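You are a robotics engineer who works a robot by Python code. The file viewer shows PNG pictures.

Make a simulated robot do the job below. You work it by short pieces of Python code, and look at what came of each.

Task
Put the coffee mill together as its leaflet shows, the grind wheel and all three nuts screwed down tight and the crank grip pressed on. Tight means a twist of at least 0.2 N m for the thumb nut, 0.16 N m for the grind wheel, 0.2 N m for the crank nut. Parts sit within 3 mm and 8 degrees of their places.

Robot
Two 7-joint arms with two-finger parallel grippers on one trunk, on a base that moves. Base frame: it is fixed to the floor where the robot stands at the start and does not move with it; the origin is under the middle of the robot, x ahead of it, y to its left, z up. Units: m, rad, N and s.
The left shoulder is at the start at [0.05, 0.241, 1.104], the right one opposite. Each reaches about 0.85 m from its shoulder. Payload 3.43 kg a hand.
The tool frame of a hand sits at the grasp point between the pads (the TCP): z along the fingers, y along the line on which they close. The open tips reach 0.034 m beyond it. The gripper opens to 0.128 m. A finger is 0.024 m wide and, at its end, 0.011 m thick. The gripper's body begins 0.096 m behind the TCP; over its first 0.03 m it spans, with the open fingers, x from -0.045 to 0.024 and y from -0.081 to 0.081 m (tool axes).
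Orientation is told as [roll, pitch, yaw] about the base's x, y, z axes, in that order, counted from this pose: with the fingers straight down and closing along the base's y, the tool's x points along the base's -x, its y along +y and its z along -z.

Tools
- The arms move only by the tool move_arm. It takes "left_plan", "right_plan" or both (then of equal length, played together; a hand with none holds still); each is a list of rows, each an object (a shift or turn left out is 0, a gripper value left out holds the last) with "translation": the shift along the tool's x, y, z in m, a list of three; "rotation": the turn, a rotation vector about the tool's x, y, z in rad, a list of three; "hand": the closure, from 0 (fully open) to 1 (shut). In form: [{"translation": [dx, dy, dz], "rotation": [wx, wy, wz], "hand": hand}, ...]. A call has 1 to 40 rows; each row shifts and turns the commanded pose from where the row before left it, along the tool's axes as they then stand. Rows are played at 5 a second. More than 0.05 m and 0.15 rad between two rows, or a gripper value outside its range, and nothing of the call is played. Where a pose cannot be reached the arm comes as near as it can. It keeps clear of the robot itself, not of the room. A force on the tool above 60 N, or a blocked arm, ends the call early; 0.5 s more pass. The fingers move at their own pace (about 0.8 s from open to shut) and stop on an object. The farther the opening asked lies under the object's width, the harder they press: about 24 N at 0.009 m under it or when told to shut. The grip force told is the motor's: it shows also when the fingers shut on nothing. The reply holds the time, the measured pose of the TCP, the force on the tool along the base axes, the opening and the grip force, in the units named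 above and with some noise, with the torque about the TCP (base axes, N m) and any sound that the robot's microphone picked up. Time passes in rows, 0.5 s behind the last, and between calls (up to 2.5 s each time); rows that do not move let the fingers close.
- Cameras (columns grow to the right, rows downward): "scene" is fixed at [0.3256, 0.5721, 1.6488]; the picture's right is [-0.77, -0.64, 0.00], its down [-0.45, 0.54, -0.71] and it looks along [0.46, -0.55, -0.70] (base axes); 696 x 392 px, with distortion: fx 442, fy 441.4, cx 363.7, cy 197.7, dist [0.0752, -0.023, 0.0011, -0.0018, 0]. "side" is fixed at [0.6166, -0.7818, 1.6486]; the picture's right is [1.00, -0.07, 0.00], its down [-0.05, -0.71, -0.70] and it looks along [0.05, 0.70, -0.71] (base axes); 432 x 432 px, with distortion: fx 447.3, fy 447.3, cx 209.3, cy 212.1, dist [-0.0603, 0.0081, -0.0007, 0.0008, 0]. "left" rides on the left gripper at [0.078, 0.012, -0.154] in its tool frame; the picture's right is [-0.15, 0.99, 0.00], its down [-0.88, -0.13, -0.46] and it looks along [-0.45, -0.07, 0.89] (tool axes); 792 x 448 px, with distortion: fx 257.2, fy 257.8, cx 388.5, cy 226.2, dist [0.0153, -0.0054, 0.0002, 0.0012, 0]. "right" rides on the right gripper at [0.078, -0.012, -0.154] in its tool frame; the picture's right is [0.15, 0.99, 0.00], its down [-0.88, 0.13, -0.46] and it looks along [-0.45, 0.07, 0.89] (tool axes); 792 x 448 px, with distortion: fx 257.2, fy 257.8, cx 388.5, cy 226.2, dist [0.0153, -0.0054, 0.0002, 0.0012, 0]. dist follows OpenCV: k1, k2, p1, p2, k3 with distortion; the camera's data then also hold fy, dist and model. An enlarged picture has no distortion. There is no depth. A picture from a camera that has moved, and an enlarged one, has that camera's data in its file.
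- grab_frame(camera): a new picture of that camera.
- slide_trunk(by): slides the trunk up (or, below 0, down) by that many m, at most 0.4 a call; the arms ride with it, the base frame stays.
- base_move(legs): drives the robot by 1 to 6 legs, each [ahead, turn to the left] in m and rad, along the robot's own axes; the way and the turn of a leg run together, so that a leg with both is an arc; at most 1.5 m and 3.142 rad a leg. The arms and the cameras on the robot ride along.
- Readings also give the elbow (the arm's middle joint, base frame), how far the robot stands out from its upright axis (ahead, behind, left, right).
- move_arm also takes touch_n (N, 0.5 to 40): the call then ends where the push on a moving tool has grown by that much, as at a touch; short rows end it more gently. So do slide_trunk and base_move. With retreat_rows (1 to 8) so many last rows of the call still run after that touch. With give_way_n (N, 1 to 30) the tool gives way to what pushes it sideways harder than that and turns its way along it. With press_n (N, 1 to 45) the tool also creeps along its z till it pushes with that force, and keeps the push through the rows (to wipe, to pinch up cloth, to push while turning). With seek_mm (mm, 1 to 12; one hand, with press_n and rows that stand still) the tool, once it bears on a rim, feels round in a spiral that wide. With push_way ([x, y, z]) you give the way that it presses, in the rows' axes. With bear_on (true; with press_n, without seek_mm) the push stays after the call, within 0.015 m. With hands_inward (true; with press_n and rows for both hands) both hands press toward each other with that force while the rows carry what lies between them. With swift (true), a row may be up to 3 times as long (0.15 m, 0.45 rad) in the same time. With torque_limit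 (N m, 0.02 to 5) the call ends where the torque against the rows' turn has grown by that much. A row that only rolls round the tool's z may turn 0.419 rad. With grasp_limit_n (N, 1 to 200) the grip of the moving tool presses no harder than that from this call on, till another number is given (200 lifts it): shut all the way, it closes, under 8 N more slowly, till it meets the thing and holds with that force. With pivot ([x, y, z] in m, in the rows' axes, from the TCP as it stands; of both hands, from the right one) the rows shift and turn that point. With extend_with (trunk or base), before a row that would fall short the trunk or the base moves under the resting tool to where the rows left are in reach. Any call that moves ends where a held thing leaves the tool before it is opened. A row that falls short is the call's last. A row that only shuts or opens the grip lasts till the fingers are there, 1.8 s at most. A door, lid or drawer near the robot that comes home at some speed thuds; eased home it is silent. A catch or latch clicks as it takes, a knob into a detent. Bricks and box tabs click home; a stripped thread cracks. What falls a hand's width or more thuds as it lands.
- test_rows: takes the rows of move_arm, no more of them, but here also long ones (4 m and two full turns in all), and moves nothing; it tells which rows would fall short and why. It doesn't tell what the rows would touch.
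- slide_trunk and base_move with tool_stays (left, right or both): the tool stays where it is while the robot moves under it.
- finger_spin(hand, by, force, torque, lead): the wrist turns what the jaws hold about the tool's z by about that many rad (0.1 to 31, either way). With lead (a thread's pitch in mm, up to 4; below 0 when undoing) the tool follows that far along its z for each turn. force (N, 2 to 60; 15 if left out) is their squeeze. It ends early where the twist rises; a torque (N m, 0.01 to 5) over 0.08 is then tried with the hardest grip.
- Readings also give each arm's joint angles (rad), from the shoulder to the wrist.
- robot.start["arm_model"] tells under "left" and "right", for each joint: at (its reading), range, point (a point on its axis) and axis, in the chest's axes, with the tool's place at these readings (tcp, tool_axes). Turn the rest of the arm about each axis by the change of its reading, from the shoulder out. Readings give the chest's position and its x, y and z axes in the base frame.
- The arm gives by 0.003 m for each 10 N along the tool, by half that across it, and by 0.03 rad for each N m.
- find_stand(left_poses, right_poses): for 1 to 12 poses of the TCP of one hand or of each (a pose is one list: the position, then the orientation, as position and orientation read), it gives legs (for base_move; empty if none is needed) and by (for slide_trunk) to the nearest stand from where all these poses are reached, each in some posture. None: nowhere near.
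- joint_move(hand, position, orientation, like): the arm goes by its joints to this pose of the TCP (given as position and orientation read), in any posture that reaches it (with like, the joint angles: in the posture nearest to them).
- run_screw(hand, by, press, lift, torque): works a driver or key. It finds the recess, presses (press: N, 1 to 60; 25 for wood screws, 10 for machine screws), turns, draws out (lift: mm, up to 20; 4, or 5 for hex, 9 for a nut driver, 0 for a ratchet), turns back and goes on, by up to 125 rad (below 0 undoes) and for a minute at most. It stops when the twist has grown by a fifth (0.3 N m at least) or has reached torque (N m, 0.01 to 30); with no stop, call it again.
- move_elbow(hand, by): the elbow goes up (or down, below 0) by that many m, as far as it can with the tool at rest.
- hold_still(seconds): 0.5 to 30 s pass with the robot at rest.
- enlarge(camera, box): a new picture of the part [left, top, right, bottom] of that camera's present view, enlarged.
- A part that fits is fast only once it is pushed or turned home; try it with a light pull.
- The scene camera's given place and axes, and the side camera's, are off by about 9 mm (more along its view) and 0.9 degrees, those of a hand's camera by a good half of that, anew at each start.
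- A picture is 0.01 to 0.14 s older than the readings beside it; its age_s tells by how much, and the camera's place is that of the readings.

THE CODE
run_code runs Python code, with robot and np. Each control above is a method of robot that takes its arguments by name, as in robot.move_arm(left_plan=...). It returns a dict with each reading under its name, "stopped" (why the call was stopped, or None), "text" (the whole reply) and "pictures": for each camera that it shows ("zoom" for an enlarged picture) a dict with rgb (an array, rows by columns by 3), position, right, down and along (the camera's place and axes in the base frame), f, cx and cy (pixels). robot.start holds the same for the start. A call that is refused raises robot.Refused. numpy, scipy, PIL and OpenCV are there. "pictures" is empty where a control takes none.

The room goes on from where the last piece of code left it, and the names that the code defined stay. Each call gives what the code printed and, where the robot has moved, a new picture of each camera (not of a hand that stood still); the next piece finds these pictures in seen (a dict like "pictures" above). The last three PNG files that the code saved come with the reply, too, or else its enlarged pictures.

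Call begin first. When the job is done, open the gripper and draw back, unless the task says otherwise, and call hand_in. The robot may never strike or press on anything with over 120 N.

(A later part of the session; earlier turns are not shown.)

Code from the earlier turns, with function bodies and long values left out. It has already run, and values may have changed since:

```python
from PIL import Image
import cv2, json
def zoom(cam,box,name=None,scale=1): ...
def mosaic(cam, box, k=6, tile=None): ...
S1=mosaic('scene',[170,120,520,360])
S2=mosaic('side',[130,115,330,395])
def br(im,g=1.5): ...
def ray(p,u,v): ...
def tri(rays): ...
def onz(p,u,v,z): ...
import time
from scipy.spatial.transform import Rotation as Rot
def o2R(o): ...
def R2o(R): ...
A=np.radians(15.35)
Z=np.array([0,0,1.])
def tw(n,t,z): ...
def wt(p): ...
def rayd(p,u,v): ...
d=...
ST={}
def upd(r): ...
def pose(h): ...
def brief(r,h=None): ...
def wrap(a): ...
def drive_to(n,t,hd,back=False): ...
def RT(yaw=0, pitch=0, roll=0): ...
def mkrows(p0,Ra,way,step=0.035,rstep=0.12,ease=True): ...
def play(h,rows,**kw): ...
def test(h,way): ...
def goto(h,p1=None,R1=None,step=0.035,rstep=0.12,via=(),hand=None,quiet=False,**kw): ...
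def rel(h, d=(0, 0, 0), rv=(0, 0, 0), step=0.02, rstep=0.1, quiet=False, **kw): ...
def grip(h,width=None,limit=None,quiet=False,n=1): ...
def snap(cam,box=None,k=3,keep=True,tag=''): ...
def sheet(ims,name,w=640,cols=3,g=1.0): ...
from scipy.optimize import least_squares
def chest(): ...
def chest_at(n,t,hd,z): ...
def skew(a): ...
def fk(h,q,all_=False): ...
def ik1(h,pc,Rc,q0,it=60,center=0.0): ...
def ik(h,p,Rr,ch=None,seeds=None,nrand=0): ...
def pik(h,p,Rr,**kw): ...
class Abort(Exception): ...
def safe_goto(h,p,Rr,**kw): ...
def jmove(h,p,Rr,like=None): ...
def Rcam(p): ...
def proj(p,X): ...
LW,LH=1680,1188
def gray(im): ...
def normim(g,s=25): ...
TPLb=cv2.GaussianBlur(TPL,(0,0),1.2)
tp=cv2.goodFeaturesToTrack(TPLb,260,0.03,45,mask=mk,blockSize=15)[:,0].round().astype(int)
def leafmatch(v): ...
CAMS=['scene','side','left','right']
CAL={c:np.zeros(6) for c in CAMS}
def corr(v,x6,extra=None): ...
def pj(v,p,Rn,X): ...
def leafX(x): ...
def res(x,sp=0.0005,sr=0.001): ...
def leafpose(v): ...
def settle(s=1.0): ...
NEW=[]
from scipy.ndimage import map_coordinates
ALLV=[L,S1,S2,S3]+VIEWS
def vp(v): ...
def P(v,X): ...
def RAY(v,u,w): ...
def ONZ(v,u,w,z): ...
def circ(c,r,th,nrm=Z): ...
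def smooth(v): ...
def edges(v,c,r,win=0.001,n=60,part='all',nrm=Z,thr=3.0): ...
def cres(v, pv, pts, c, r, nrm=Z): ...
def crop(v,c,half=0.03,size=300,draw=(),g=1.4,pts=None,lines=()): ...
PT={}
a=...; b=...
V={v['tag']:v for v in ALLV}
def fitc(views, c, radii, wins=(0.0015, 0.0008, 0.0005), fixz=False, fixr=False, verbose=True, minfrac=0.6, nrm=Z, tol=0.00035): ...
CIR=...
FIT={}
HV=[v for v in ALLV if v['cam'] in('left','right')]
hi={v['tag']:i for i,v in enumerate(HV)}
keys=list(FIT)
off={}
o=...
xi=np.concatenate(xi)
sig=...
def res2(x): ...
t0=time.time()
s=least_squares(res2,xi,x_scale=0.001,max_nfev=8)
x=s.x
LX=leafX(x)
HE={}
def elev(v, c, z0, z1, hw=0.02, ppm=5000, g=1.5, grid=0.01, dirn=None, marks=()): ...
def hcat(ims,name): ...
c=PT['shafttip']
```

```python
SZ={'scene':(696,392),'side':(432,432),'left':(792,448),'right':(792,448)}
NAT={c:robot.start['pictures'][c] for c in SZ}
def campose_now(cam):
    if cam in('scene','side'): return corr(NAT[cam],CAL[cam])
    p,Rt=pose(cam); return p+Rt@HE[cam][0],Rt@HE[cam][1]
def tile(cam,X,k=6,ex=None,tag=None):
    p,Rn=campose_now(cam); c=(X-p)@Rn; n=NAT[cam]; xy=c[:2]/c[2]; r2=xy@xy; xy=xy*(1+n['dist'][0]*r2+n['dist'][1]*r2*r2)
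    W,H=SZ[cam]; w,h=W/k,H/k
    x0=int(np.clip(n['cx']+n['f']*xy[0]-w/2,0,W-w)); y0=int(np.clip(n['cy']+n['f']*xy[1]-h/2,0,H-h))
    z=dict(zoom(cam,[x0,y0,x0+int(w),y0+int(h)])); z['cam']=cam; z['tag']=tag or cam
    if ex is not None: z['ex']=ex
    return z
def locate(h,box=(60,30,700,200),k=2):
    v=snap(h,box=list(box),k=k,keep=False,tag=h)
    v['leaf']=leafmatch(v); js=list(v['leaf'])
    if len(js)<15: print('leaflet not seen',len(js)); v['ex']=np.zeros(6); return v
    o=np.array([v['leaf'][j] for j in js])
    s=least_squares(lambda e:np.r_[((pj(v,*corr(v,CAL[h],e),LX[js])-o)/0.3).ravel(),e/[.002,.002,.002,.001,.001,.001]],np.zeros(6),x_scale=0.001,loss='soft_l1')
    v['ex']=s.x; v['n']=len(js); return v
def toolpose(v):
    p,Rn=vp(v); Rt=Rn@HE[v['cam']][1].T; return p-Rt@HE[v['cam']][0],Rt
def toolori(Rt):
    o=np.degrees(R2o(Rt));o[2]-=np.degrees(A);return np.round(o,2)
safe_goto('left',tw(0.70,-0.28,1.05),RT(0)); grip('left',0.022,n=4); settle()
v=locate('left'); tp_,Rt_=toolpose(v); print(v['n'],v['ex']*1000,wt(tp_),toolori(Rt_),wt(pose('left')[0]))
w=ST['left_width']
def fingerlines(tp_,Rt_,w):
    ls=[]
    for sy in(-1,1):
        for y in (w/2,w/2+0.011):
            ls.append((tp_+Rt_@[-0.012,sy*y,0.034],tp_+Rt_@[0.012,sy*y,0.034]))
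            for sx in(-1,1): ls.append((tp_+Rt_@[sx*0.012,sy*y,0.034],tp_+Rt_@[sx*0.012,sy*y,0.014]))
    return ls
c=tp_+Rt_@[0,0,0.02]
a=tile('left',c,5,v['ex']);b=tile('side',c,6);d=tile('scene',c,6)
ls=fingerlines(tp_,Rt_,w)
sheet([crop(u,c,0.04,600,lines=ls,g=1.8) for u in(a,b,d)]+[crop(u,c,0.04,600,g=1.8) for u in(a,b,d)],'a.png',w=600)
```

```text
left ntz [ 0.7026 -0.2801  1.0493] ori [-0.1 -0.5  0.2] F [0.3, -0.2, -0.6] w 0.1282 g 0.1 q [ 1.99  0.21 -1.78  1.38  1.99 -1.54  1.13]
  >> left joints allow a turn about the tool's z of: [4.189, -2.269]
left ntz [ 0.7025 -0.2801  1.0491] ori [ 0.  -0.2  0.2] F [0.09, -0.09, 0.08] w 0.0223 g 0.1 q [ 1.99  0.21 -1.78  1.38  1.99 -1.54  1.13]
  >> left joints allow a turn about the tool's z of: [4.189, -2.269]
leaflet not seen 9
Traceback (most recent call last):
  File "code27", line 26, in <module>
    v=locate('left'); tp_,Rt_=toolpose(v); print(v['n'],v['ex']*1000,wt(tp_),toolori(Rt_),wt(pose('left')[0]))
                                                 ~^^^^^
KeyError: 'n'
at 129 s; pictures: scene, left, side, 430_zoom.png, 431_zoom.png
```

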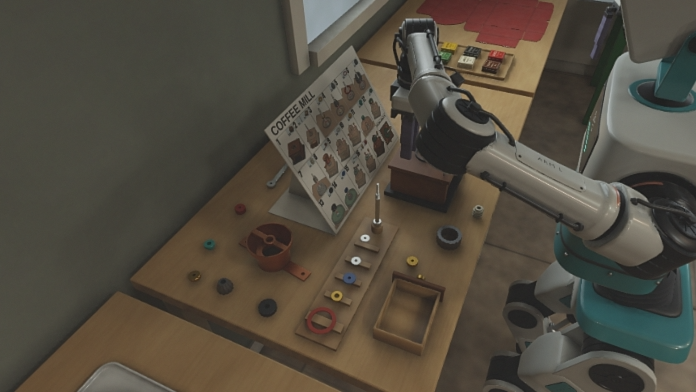

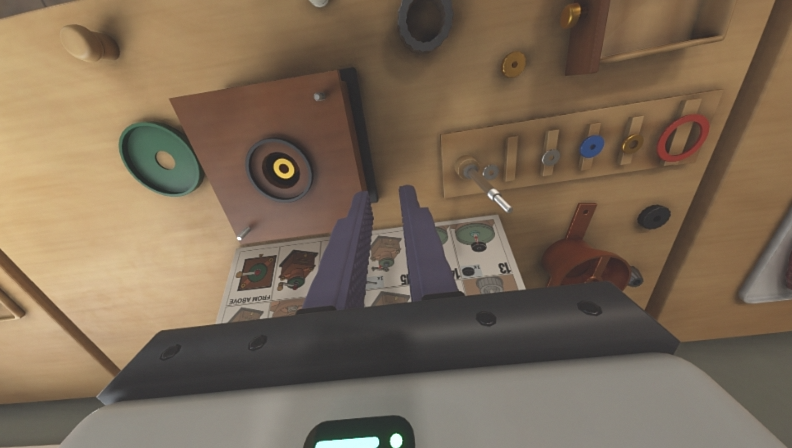

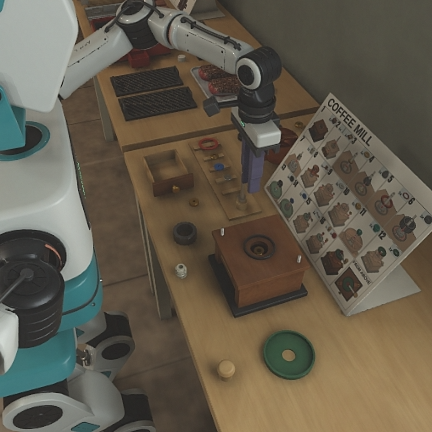

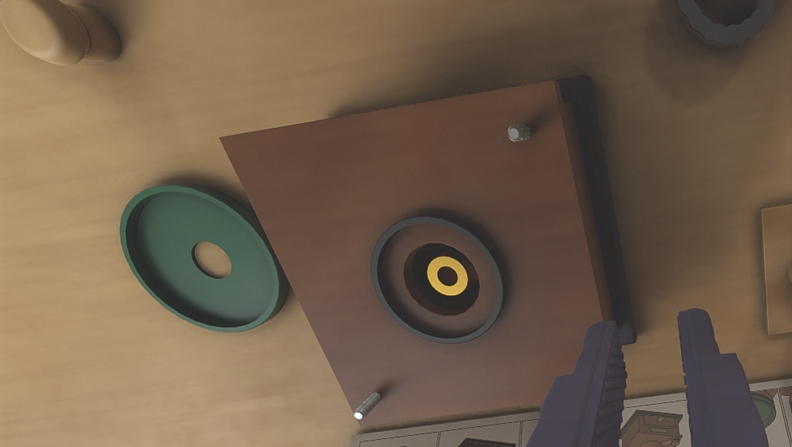

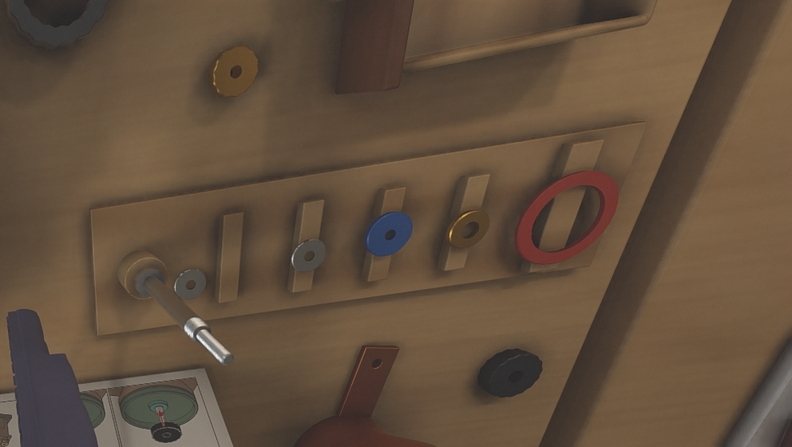

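```python
LM=x[:9].reshape(3,3).copy(); Lw=x[9:11].copy()
def leafH(v):
    p,Rn=vp(v); K=np.array([[v['f'],0,v['cx']],[0,v['f'],v['cy']],[0,0,1]])
    M=LM.T-np.outer(p,[Lw[0],Lw[1],1]); return K@Rn.T@M@np.diag([1/LW,1/LH,1])
def leafmatch2(v,s=12,r=22):
    Hh=leafH(v); g=gray(v['rgb'])
    im=cv2.GaussianBlur(normim(cv2.warpPerspective(g,Hh,(LW,LH),flags=cv2.INTER_CUBIC|cv2.WARP_INVERSE_MAP)),(0,0),1.0); obs={}
    for j,(x_,y_) in enumerate(tp):
        if x_-r-s<0 or y_-r-s<0 or x_+r+s+1>LW or y_+r+s+1>LH: continue
        c=cv2.matchTemplate(im[y_-r-s:y_+r+s+1,x_-r-s:x_+r+s+1],TPLb[y_-r:y_+r+1,x_-r:x_+r+1],cv2.TM_CCOEFF_NORMED)
        iy,ix=np.unravel_index(c.argmax(),c.shape)
        if c.max()<0.83 or not(0<iy<2*s and 0<ix<2*s): continue
        gx=(c[iy,ix+1]-c[iy,ix-1])/2;gy=(c[iy+1,ix]-c[iy-1,ix])/2
        hxx=c[iy,ix+1]+c[iy,ix-1]-2*c[iy,ix];hyy=c[iy+1,ix]+c[iy-1,ix]-2*c[iy,ix];hxy=(c[iy+1,ix+1]+c[iy-1,ix-1]-c[iy+1,ix-1]-c[iy-1,ix+1])/4
        if abs(hxx*hyy-hxy*hxy)<1e-12: continue
        d=-np.linalg.solve([[hxx,hxy],[hxy,hyy]],[gx,gy])
        if np.abs(d).max()>1: continue
        obs[j]=cv2.perspectiveTransform(np.array([[[x_+ix-s+d[0],y_+iy-s+d[1]]]]),Hh)[0,0]
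    return obs
def locate(h,box=(40,95,700,200),k=2):
    v=snap(h,box=list(box),k=k,keep=False,tag=h); v['ex']=np.zeros(6); v['n']=0
    for s_ in (16,6):
        ob=leafmatch2(v,s_); js=list(ob)
        if len(js)<12: print('leaflet not seen',len(js)); return v
        o=np.array([ob[j] for j in js])
        s=least_squares(lambda e:np.r_[((pj(v,*corr(v,CAL[h],e),LX[js])-o)/0.3).ravel(),e/[.002,.002,.002,.001,.001,.001]],v['ex'],x_scale=0.001,loss='cauchy',f_scale=1.5)
        v['ex']=s.x; v['n']=len(js)
    return v
v=locate('left'); tp_,Rt_=toolpose(v); print(v['n'],v['ex']*1000,wt(tp_),toolori(Rt_),wt(pose('left')[0]))
w=ST['left_width']
def fingerlines(tp_,Rt_,w):
    ls=[]
    for sy in(-1,1):
        for y in (w/2,w/2+0.011):
            ls.append((tp_+Rt_@[-0.012,sy*y,0.034],tp_+Rt_@[0.012,sy*y,0.034]))
            for sx in(-1,1): ls.append((tp_+Rt_@[sx*0.012,sy*y,0.034],tp_+Rt_@[sx*0.012,sy*y,0.014]))
    return ls
c=tp_+Rt_@[0,0,0.02]
a=tile('left',c,4,v['ex']);b=tile('side',c,6);d=tile('scene',c,6)
ls=fingerlines(tp_,Rt_,w)
sheet([crop(u,c,0.04,600,lines=ls,g=1.8) for u in(a,b)]+[crop(u,c,0.04,600,g=1.8) for u in(a,b)],'a.png',w=600,cols=2)
```

```text
58 [ 2.4066  0.0204 -0.1331  0.2958 -0.6465 -1.4872] [ 0.702  -0.2808  1.0499] [-0.   -0.33  0.09] [ 0.7025 -0.2801  1.0491]
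at 129 s; pictures: a.png
```

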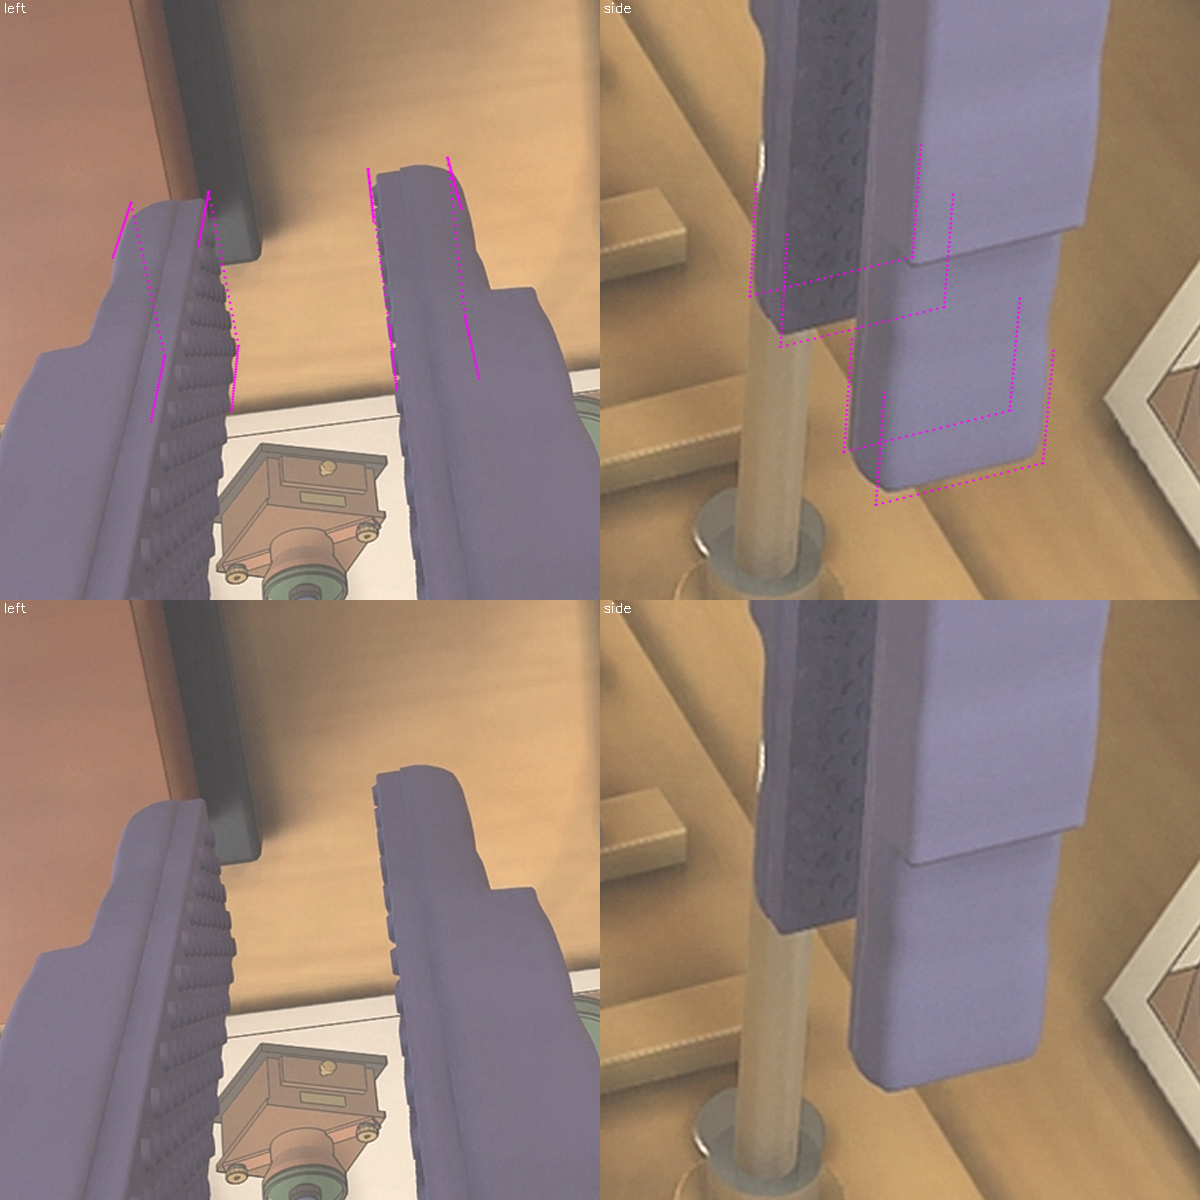

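```python
def sil(v,pv,a,b,r,hs):
    p,_=pv; u=(b-a)/np.linalg.norm(b-a); C=a+np.outer(hs,u); d=C-p; d-=np.outer(d@u,u); D=np.linalg.norm(d,axis=1)[:,None]; d/=D; e=np.cross(d,u)
    s=r/D; return [C+r*(sg*e*np.sqrt(1-s*s)-d*s) for sg in(-1,1)]
def fitcyl(views,a,b,segs,wins=(0.002,0.001,0.0005),verbose=True,n=30,tilt_sd=1.0):
    # axis through a (z fixed) and b (z fixed); segs: (h0,h1,r) along the axis from a
    a=np.array(a,float);b=np.array(b,float); db0=(b-a)[:2].copy()
    for w in wins:
        E=[]
        for v in views:
            pv=vp(v); im=smooth(v)
            for sgi,sg in enumerate(segs):
                if len(sg)>3 and v['tag'] not in sg[3]: continue
                h0,h1,r=sg[:3]; hs=np.linspace(h0,h1,n)
                for si,X in enumerate(sil(v,pv,a,b,r,hs)):
                    q=pj(v,*pv,X); tg=q[-1]-q[0]; nn=np.array([tg[1],-tg[0]])/np.linalg.norm(tg); sc=np.linalg.norm(X.mean(0)-pv[0])/v['f']
                    ww=max(1.5,w/sc); s=np.arange(-ww-1,ww+1.01,0.5); pts=q[:,None]+nn*s[None,:,None]
                    val=np.stack([map_coordinates(im[...,k],[pts[...,1],pts[...,0]],order=1) for k in range(3)],-1); g=np.linalg.norm(val[:,2:]-val[:,:-2],axis=-1)
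                    ok=(pts[...,0].min(1)>3)&(pts[...,1].min(1)>3)&(pts[...,0].max(1)<im.shape[1]-4)&(pts[...,1].max(1)<im.shape[0]-4);e=[]
                    for i in np.where(ok)[0]:
                        j=g[i].argmax()
                        if j==0 or j==g.shape[1]-1 or g[i,j]<2: continue
                        e.append(q[i]+nn*(s[j+1]+0.25*(g[i,j-1]-g[i,j+1])/(g[i,j-1]-2*g[i,j]+g[i,j+1])))
                    if len(e)>3: E.append((v,pv,sgi,si,np.array(e),sc))
        def rs(x):
            aa=np.r_[x[:2],a[2]];bb=np.r_[x[2:4],b[2]];o=[]
            for v,pv,sgi,si,e,sc in E:
                h0,h1,r=segs[sgi][:3]; q=pj(v,*pv,sil(v,pv,aa,bb,r+x[4],np.array([h0,h1]))[si]); tg=q[1]-q[0]; nn=np.array([tg[1],-tg[0]])/np.linalg.norm(tg)
                o.append((e-q[0])@nn*sc*1e4)
            return o
        x0=np.r_[a[:2],b[:2],0]
        s_=least_squares(lambda x:np.concatenate(rs(x)+[[x[4]*1e4],(x[:4]-x0[:4])*1e2,(x[2:4]-x[:2]-db0)/abs(b[2]-a[2])/tilt_sd]),x0,loss='cauchy',f_scale=1.0,x_scale=1e-3)
        a[:2]=s_.x[:2];b[:2]=s_.x[2:4]
    if verbose: print('axis',wt(a),wt(b),'lean deg',np.round(np.degrees(wt(b-a)[:2]/(b[2]-a[2])),2),'dr',round(s_.x[4]*1000,2),'inl',[(E[i][0]['tag'],int((np.abs(o)<2).sum())) for i,o in enumerate(rs(s_.x))][:12])
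    return a,b
c=PT['shafttip']
sa,sb=fitcyl([V[t] for t in['S1','S2','m9','m6','m4','l4','l11']],[c[0],c[1],0.8805],[c[0],c[1],0.9985],[(0.02,0.07,0.005),(0.095,0.113,0.003)])
g=(sa+sb)/2
safe_goto('left',np.r_[g[:2],1.05],RT(0),hand=1-0.04/0.128)
safe_goto('left',np.r_[g[:2],0.964],RT(0),step=0.015); settle()
v=locate('left'); tp_,Rt_=toolpose(v); print(v['n'],wt(tp_),toolori(Rt_),wt(pose('left')[0]))
Image.fromarray(v['rgb']).save('a.png')
```

```text
axis [ 0.7325 -0.1765  0.8805] [ 0.7328 -0.1775  0.9985] lean deg [ 0.17 -0.51] dr -0.06 inl [('S1', 30), ('S1', 30), ('S1', 30), ('S1', 30), ('S2', 23), ('S2', 28), ('S2', 27), ('m9', 28), ('m9', 23), ('m9', 30), ('m6', 26), ('m6', 30)]
left ntz [ 0.7313 -0.177   1.0496] ori [-0.1  0.2  0. ] F [0.0, 0.1, 0.2] w 0.0403 g 0.0 q [ 2.    0.44 -1.82  1.42  1.96 -1.57  0.94]
  >> left joints allow a turn about the tool's z of: [4.014, -2.269]
left ntz [ 0.7331 -0.177   0.964 ] ori [-0.1  0.2  0. ] F [-0.1, -0.8, 0.2] w 0.0403 g 0.1 q [ 1.88  0.45 -1.9   1.48  1.87 -1.41  0.97]
  >> left joints allow a turn about the tool's z of: [4.014, -2.094]
36 [ 0.733  -0.1774  0.9652] [-0.04  0.07  0.12] [ 0.7332 -0.177   0.9645]
at 134 s; pictures: scene, left, side, a.png
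```

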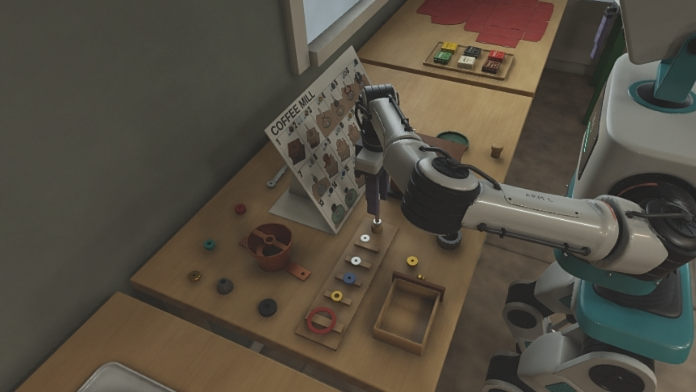

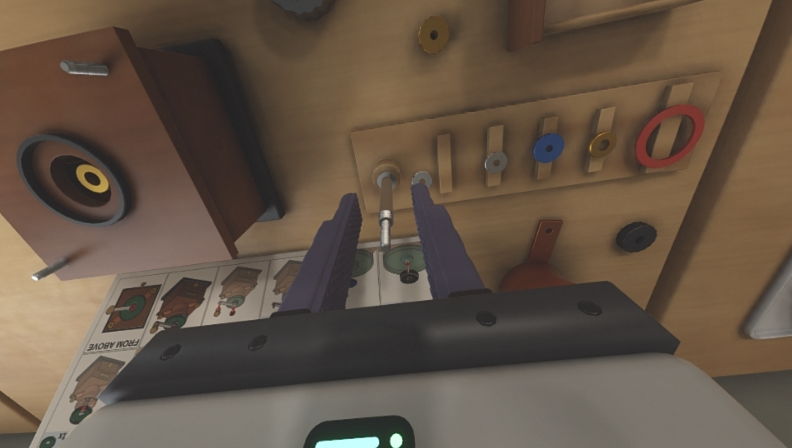

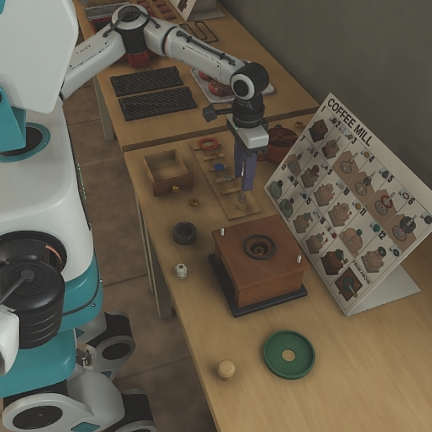

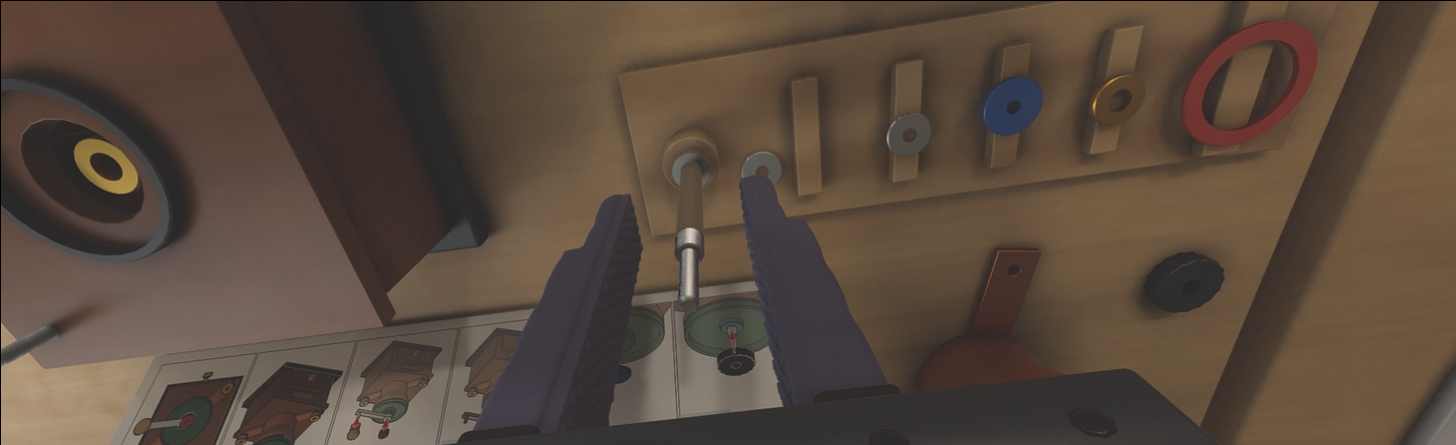

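```python
grip('left',None,limit=20,n=4)
r=rel('left',(0,0,0.03),step=0.005,touch_n=8)
if not r['stopped']:
    rel('left',(0,0,0.11),step=0.02); settle()
    v=locate('left'); tp_,Rt_=toolpose(v); print(v['n'],wt(tp_),toolori(Rt_),wt(pose('left')[0]))
    c=tp_+Rt_@[0,0,0.08]
    a=tile('left',c,6,v['ex']);b=tile('side',c,5)
    hcat([elev(u,tp_,tp_[2]-0.13,tp_[2]+0.04,hw=0.025,ppm=5000) for u in(a,b)],'a.png')
```

```text
left ntz [ 0.7329 -0.1777  0.9656] ori [-0.1  0.2  0.1] F [0.08, 0.05, -0.07] w 0.0093 g 19.7 q [ 1.88  0.45 -1.9   1.48  1.87 -1.41  0.97]
  >> left joints allow a turn about the tool's z of: [4.014, -2.094]
left ntz [ 0.7324 -0.1771  0.9947] ori [-0.1  0.2  0.1] F [0.0, 0.0, -1.2] w 0.0093 g 20.4 q [ 1.92  0.45 -1.86  1.46  1.9  -1.48  0.96]
  >> left joints allow a turn about the tool's z of: [4.014, -2.094]
left ntz [ 0.733  -0.1774  1.1053] ori [-0.1  0.2  0. ] F [0.5, -1.0, 0.3] w 0.0093 g 20.1 q [ 2.06  0.41 -1.76  1.31  2.   -1.69  0.9 ]
  >> left joints allow a turn about the tool's z of: [3.84, -2.443]
103 [ 0.7335 -0.1776  1.1051] [-0.04  0.06  0.13] [ 0.7332 -0.1773  1.105 ]
at 141 s; pictures: scene, left, side, a.png
```

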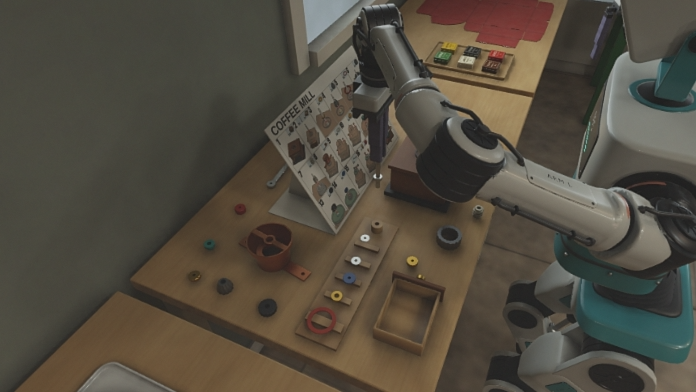

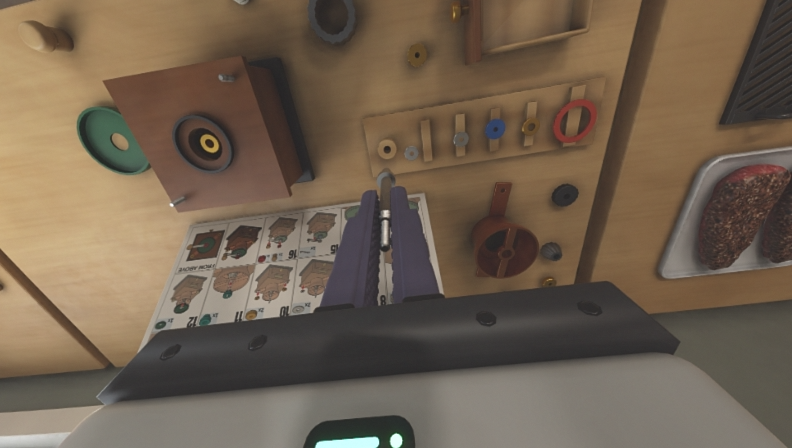

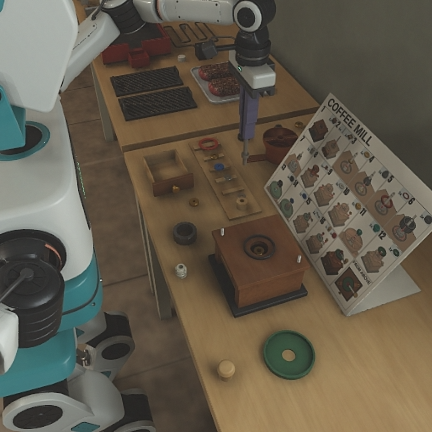

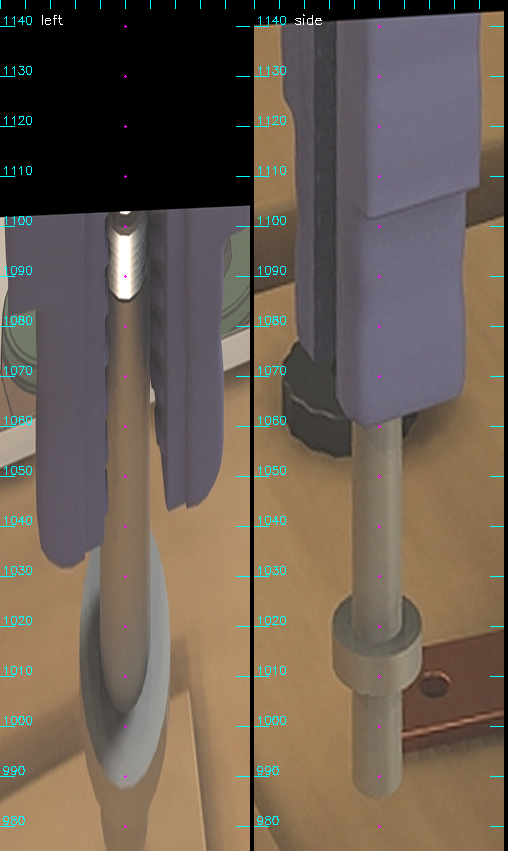

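```python
B=PT['bear'].copy()
safe_goto('left',np.r_[B[:2],1.062],RT(0),via=[(np.r_[B[:2],1.10],RT(0))],step=0.025); settle(1.5)
def meas_shaft():
    global tp_,Rt_
    v=locate('left'); tp_,Rt_=toolpose(v); print(v['n'],wt(tp_),toolori(Rt_),wt(pose('left')[0]))
    a=tile('left',tp_+Rt_@[0,0,0.03],5,v['ex']);b=tile('side',tp_+Rt_@[0,0,0.085],6)
    bot=tp_+Rt_@[0,0,0.116]; top=tp_+Rt_@[0,0,-0.0335]
    s0,s1=fitcyl([a,b],bot,top,[(0.006,0.018,0.005,['side']),(0.040,0.068,0.005),(0.126,0.145,0.003,['left'])])
    cb,_,_=fitc([b],B,[(0.00529,'all'),(0.0105,'far')],fixz=True,fixr=True)
    print('error n,t (mm)',wt(B-s0)*1000)
    ls=[(X[0],X[1]) for u in(a,) for X in sil(u,vp(u),s0,s1,0.005,np.array([0,0.11]))]
    ls2=[(X[0],X[1]) for u in(b,) for X in sil(u,vp(u),s0,s1,0.005,np.array([0,0.11]))]
    sheet([crop(a,tp_+Rt_@[0,0,0.04],0.035,700,lines=ls,draw=[(B,0.0105)]),crop(b,tp_+Rt_@[0,0,0.09],0.06,700,lines=ls2,draw=[(B,0.0053),(s0,0.004)])],'a.png',w=700)
    return s0,s1
s0,s1=meas_shaft()
```

```text
left ntz [ 0.6825 -0.3879  1.061 ] ori [ 0.2 -0.4 -0.1] F [-0.3, -0.9, -0.5] w 0.0093 g 20.3 q [ 2.01 -0.12 -1.76  1.1   2.06 -1.57  1.18]
  >> left joints allow a turn about the tool's z of: [4.189, -1.92]
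45 [ 0.6829 -0.3877  1.061 ] [ 0.17 -0.42  0.05] [ 0.6824 -0.388   1.0613]
axis [ 0.6833 -0.3871  0.945 ] [ 0.6822 -0.3877  1.0945] lean deg [-0.43 -0.21] dr -0.0 inl [('left', 11), ('left', 29), ('left', 30), ('left', 15), ('side', 24), ('side', 24), ('side', 29), ('side', 29)]
[ 0.683  -0.3872  0.9328] r [ 5.29 10.5 ] good 2 / 2 [0.82 0.73]
error n,t (mm) [ -0.2636  -0.0908 -12.1846]
at 146 s; pictures: scene, left, side, a.png
```

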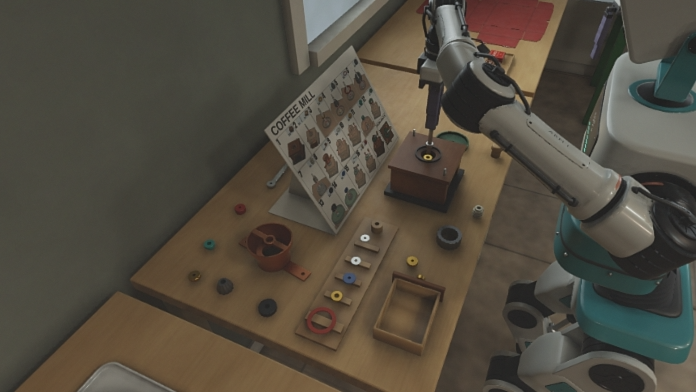

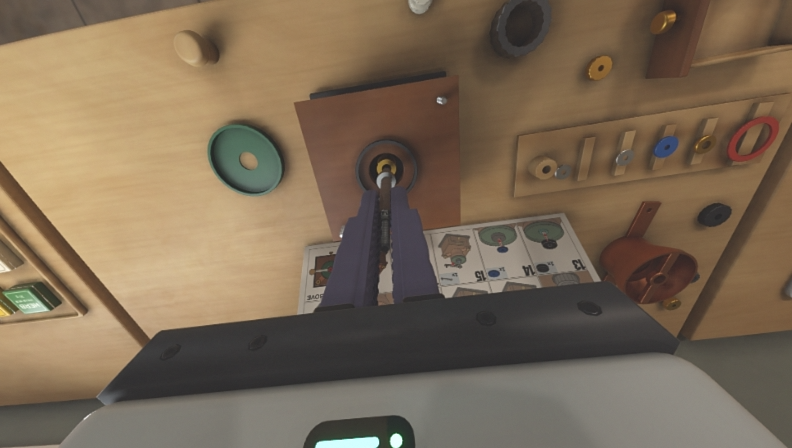

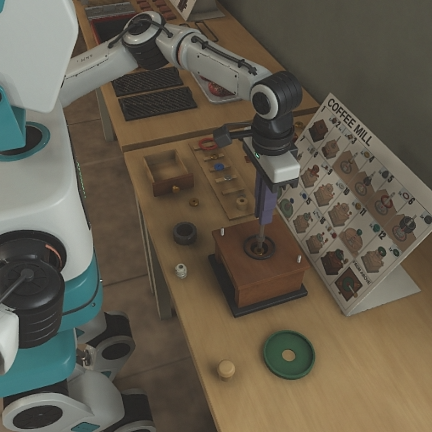

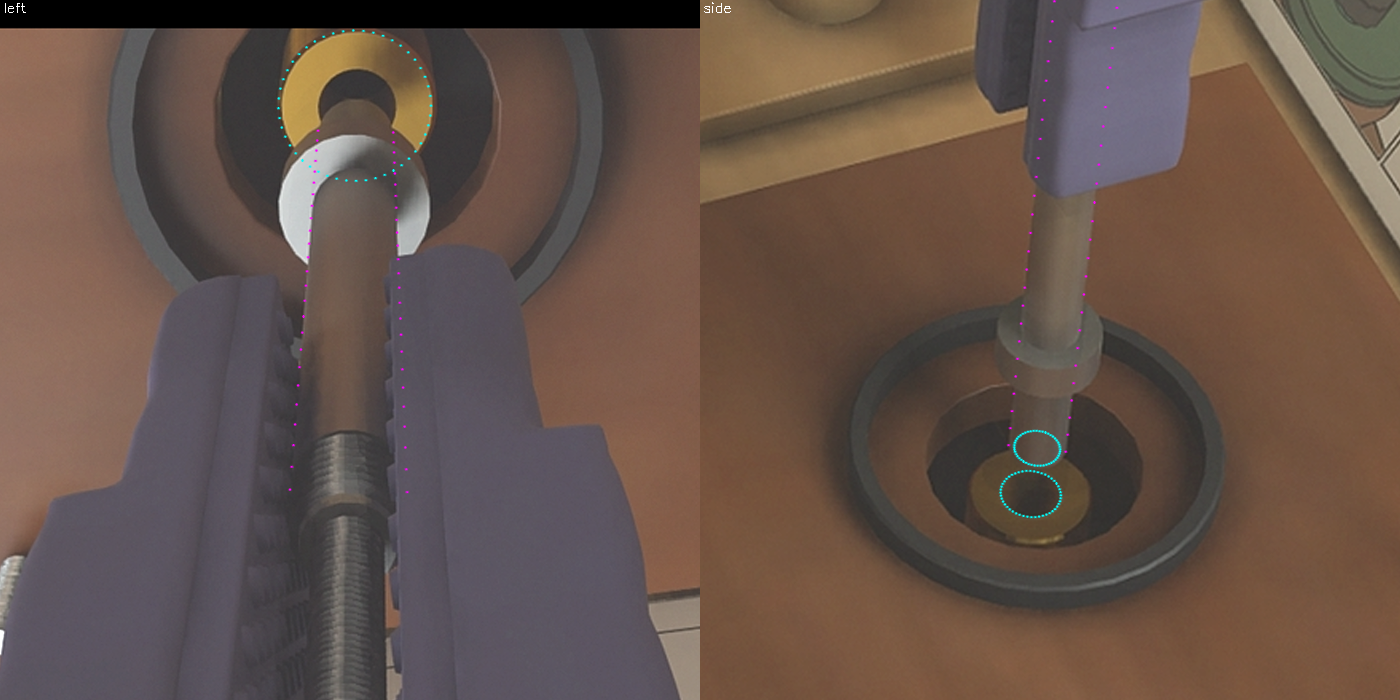

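```python
def adjust(h,tcp,pt,newpt,axis=None,yaw=0,quiet=True):
    rv=np.zeros(3)
    if axis is not None:
        u=axis/np.linalg.norm(axis); rv=np.cross(u,Z)
    rv=rv+Z*yaw
    nt=newpt+Rot.from_rotvec(rv).as_matrix()@(tcp-pt)
    return rel(h,wt(nt-tcp),wt(rv),step=0.01,rstep=0.05,quiet=quiet)
def lower(h,d,touch=4,step=0.002,quiet=False,**kw):
    z0=pose(h)[0][2]; r=rel(h,(0,0,-d),step=step,touch_n=touch,quiet=quiet,**kw); print('   went down %.1f of %.1f mm'%((z0-pose(h)[0][2])*1000,d*1000)); return r
adjust('left',tp_,s0,np.r_[B[:2],0.938],s1-s0); settle(0.6)
r=lower('left',0.032,touch=4,step=0.0015)
settle(0.6); brief(ST,'left')
b=tile('side',B+[0,0,0.02],6); Image.fromarray(br(cv2.resize(b['rgb'],None,fx=2,fy=2,interpolation=cv2.INTER_CUBIC))).save('a.png')
```

```text
left ntz [ 0.6831 -0.3872  1.0245] ori [0.  0.  0.1] F [0.2, -1.2, 0.1] w 0.0093 g 19.9 q [ 1.95 -0.1  -1.78  1.14  2.01 -1.51  1.21]
STOPPED: stopped in row 22 (left hand): the force on the tool changed by as much as was asked; the commanded pose now lies on the row's line, as far along as the tool got
  >> left joints allow a turn about the tool's z of: [4.189, -1.92] | stopped in row 22 (left hand): the force on the tool changed by as much as was asked; the commanded pose now lies on the row's line, as far along as the tool got
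   went down 30.0 of 32.0 mm
left ntz [ 0.6831 -0.3871  1.0245] ori [0.  0.  0.1] F [0.07, 0.0, -0.01] w 0.0093 g 20.6 q [ 1.95 -0.1  -1.78  1.14  2.01 -1.51  1.21]
at 153 s; pictures: scene, left, side, a.png
```

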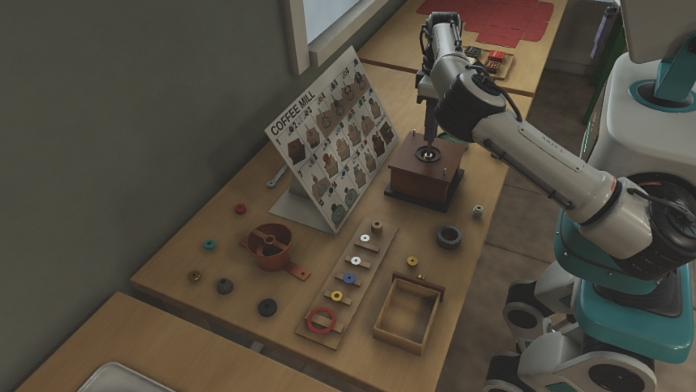

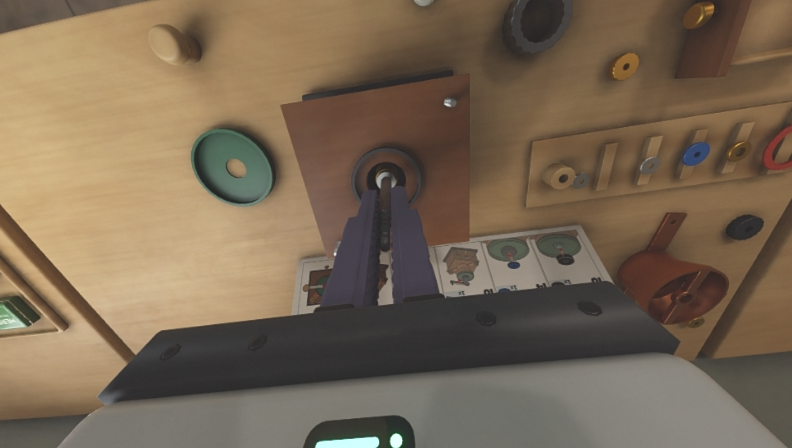

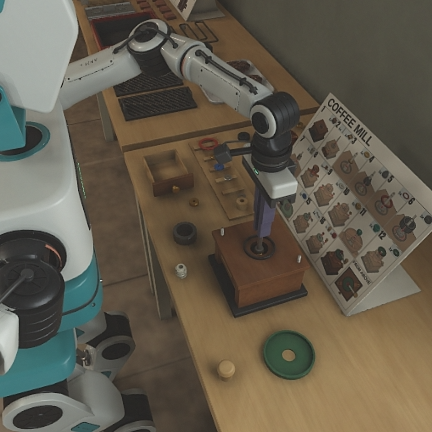

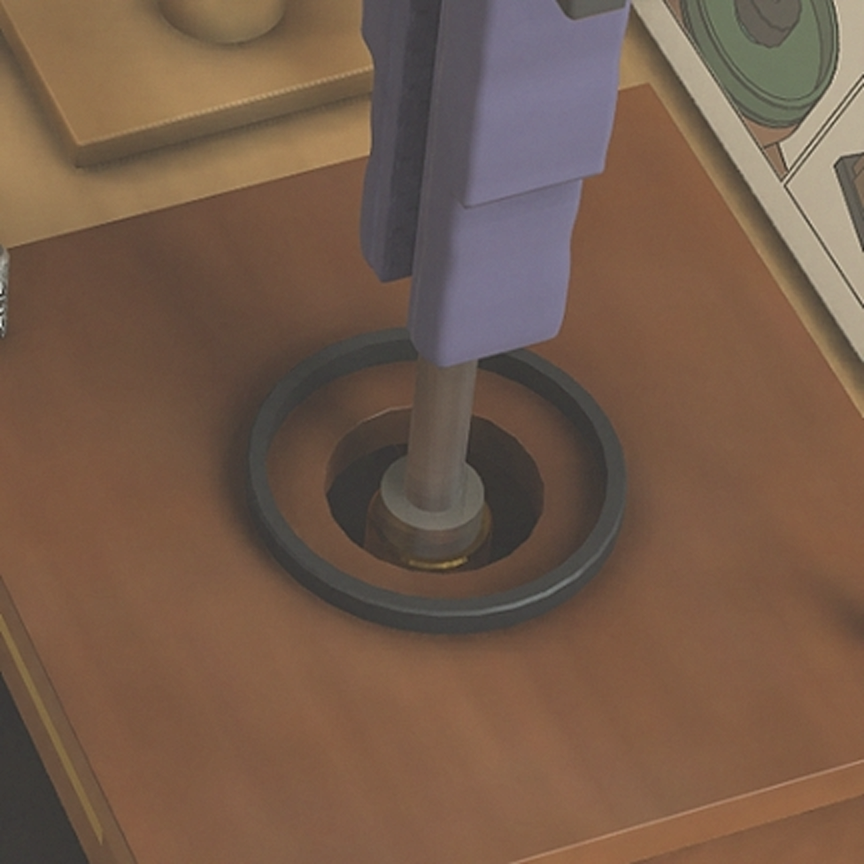

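```python
def press(h,f,n=5,quiet=False,**kw):
    z0=pose(h)[0][2]; r=upd(robot.move_arm(**{h+'_plan':[{}]*n},press_n=f,**kw))
    if not quiet: brief(r,h); print('   dz %.1f mm'%((pose(h)[0][2]-z0)*1000))
    return r
press('left',8,n=6)
grip('left',0.035,n=2)
rel('left',(0,0,0.09),step=0.02)
safe_goto('left',tw(0.66,-0.33,1.115),RT(0)); settle()
def shaft_axis(extra=(),segs=None,show=True):
    global SA,SB
    v=locate('left'); a=tile('left',(SA+SB)/2,3,v['ex']);b=tile('side',(SA+SB)/2,5)
    SA,SB=fitcyl([a,b]+list(extra),SA,SB,segs or [(0.012,0.07,0.005),(0.095,0.113,0.003)],wins=(0.003,0.002,0.001,0.0005))
    if show: hcat([elev(u,SB,0.92,1.07,hw=0.04,ppm=5000) for u in(a,b)],'a.png')
SA=np.r_[B[:2],0.9408];SB=np.r_[B[:2],1.0588]
shaft_axis()
```

```text
left ntz [ 0.683  -0.3871  1.0244] ori [0.  0.  0.2] F [-0.12, 0.26, 6.03] w 0.0093 g 20.6 q [ 1.94 -0.1  -1.78  1.14  2.01 -1.51  1.21]
  >> left joints allow a turn about the tool's z of: [4.189, -1.92]
   dz -0.1 mm
left ntz [ 0.6831 -0.3871  1.0245] ori [0.  0.  0.1] F [0.03, 0.02, 0.04] w 0.0354 g 0.0 q [ 1.94 -0.1  -1.78  1.14  2.01 -1.51  1.21]
  >> left joints allow a turn about the tool's z of: [4.189, -1.92]
left ntz [ 0.6838 -0.387   1.1111] ori [0.  0.  0.1] F [0.0, -0.2, 0.3] w 0.0354 g 0.1 q [ 2.06 -0.15 -1.69  0.98  2.08 -1.69  1.13]
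  >> left joints allow a turn about the tool's z of: [4.189, -1.92]
left ntz [ 0.6593 -0.3305  1.1163] ori [-0.1 -0.1  0.1] F [0.3, 0.3, 0.0] w 0.0354 g 0.0 q [ 2.1   0.08 -1.68  1.31  2.1  -1.65  1.23]
  >> left joints allow a turn about the tool's z of: [4.189, -2.094]
axis [ 0.683  -0.3876  0.9408] [ 0.6824 -0.3872  1.0588] lean deg [-0.26  0.2 ] dr -0.09 inl [('left', 12), ('left', 25), ('left', 14), ('left', 30), ('side', 25), ('side', 20), ('side', 0), ('side', 27)]
at 160 s; pictures: scene, left, side, a.png
```

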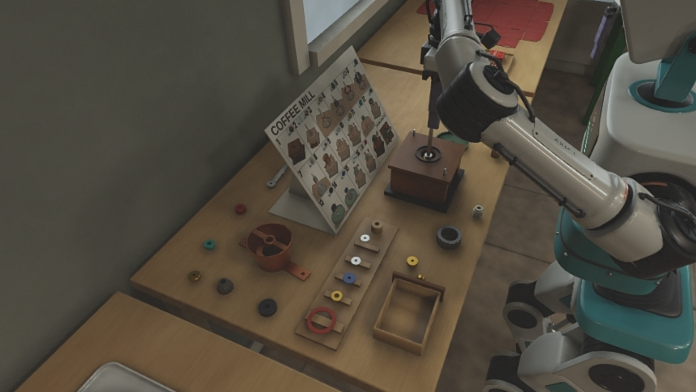

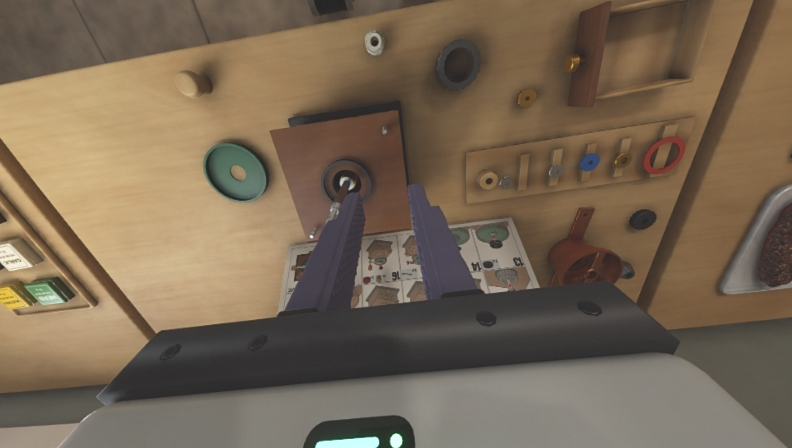

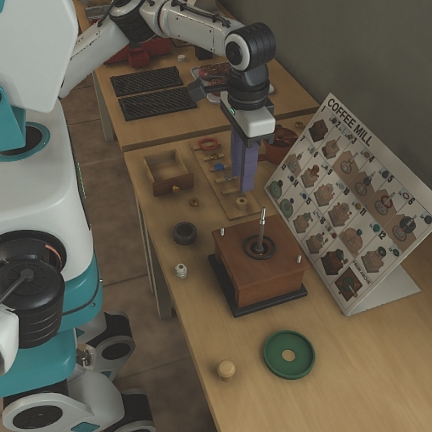

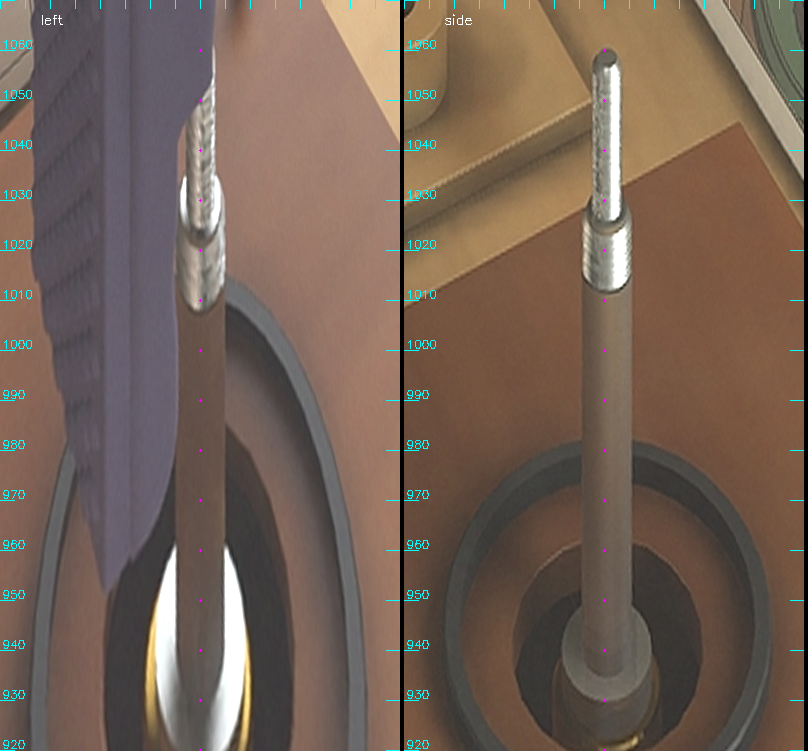

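```python
TIP=0.0335; ZT=0.8418
c=PT['spring']
safe_goto('left',np.r_[c[:2],0.93],RT(0),via=[(tw(0.56,-0.30,1.10),RT(0))],hand=1-0.05/0.128)
safe_goto('left',np.r_[c[:2],0.848+TIP],RT(0),step=0.01); 
grip('left',None,limit=10,n=4)
rel('left',(0,0,0.04),step=0.01); settle(0.5)
tp_,Rt_=pose('left')
a=tile('left',tp_+Rt_@[0,0,0.025],5);b=tile('side',tp_+Rt_@[0,0,0.025],6)
sheet([crop(u,tp_+Rt_@[0,0,0.025],0.035,600) for u in(a,b)],'a.png',w=600)
```

```text
left ntz [ 0.5274 -0.3261  0.9297] ori [ 0.   0.1 -0.5] F [-0.1, -0.4, -0.5] w 0.0502 g 0.0 q [ 1.95  0.11 -1.88  1.98  1.84 -1.19  1.76]
  >> left joints allow a turn about the tool's z of: [4.712, -1.745]
left ntz [ 0.5267 -0.3273  0.8806] ori [-0.1  0.2  0.2] F [-0.7, 0.5, 0.7] w 0.0502 g 0.1 q [ 1.88  0.06 -1.98  1.96  1.73 -1.11  1.81]
  >> left joints allow a turn about the tool's z of: [4.712, -1.222]
left ntz [ 0.5267 -0.3274  0.8807] ori [-0.1  0.2  0.2] F [-0.05, 0.02, 0.0] w 0.0002 g 13.9 q [ 1.88  0.06 -1.98  1.96  1.73 -1.11  1.81]
  >> left joints allow a turn about the tool's z of: [4.712, -1.222]
left ntz [ 0.5256 -0.3275  0.9223] ori [-0.2  0.2  0.2] F [-0.4, -0.1, 0.4] w 0.0002 g 14.1 q [ 1.94  0.1  -1.89  1.98  1.82 -1.18  1.78]
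  >> left joints allow a turn about the tool's z of: [4.712, -1.745]
at 171 s; pictures: scene, left, side, a.png
```

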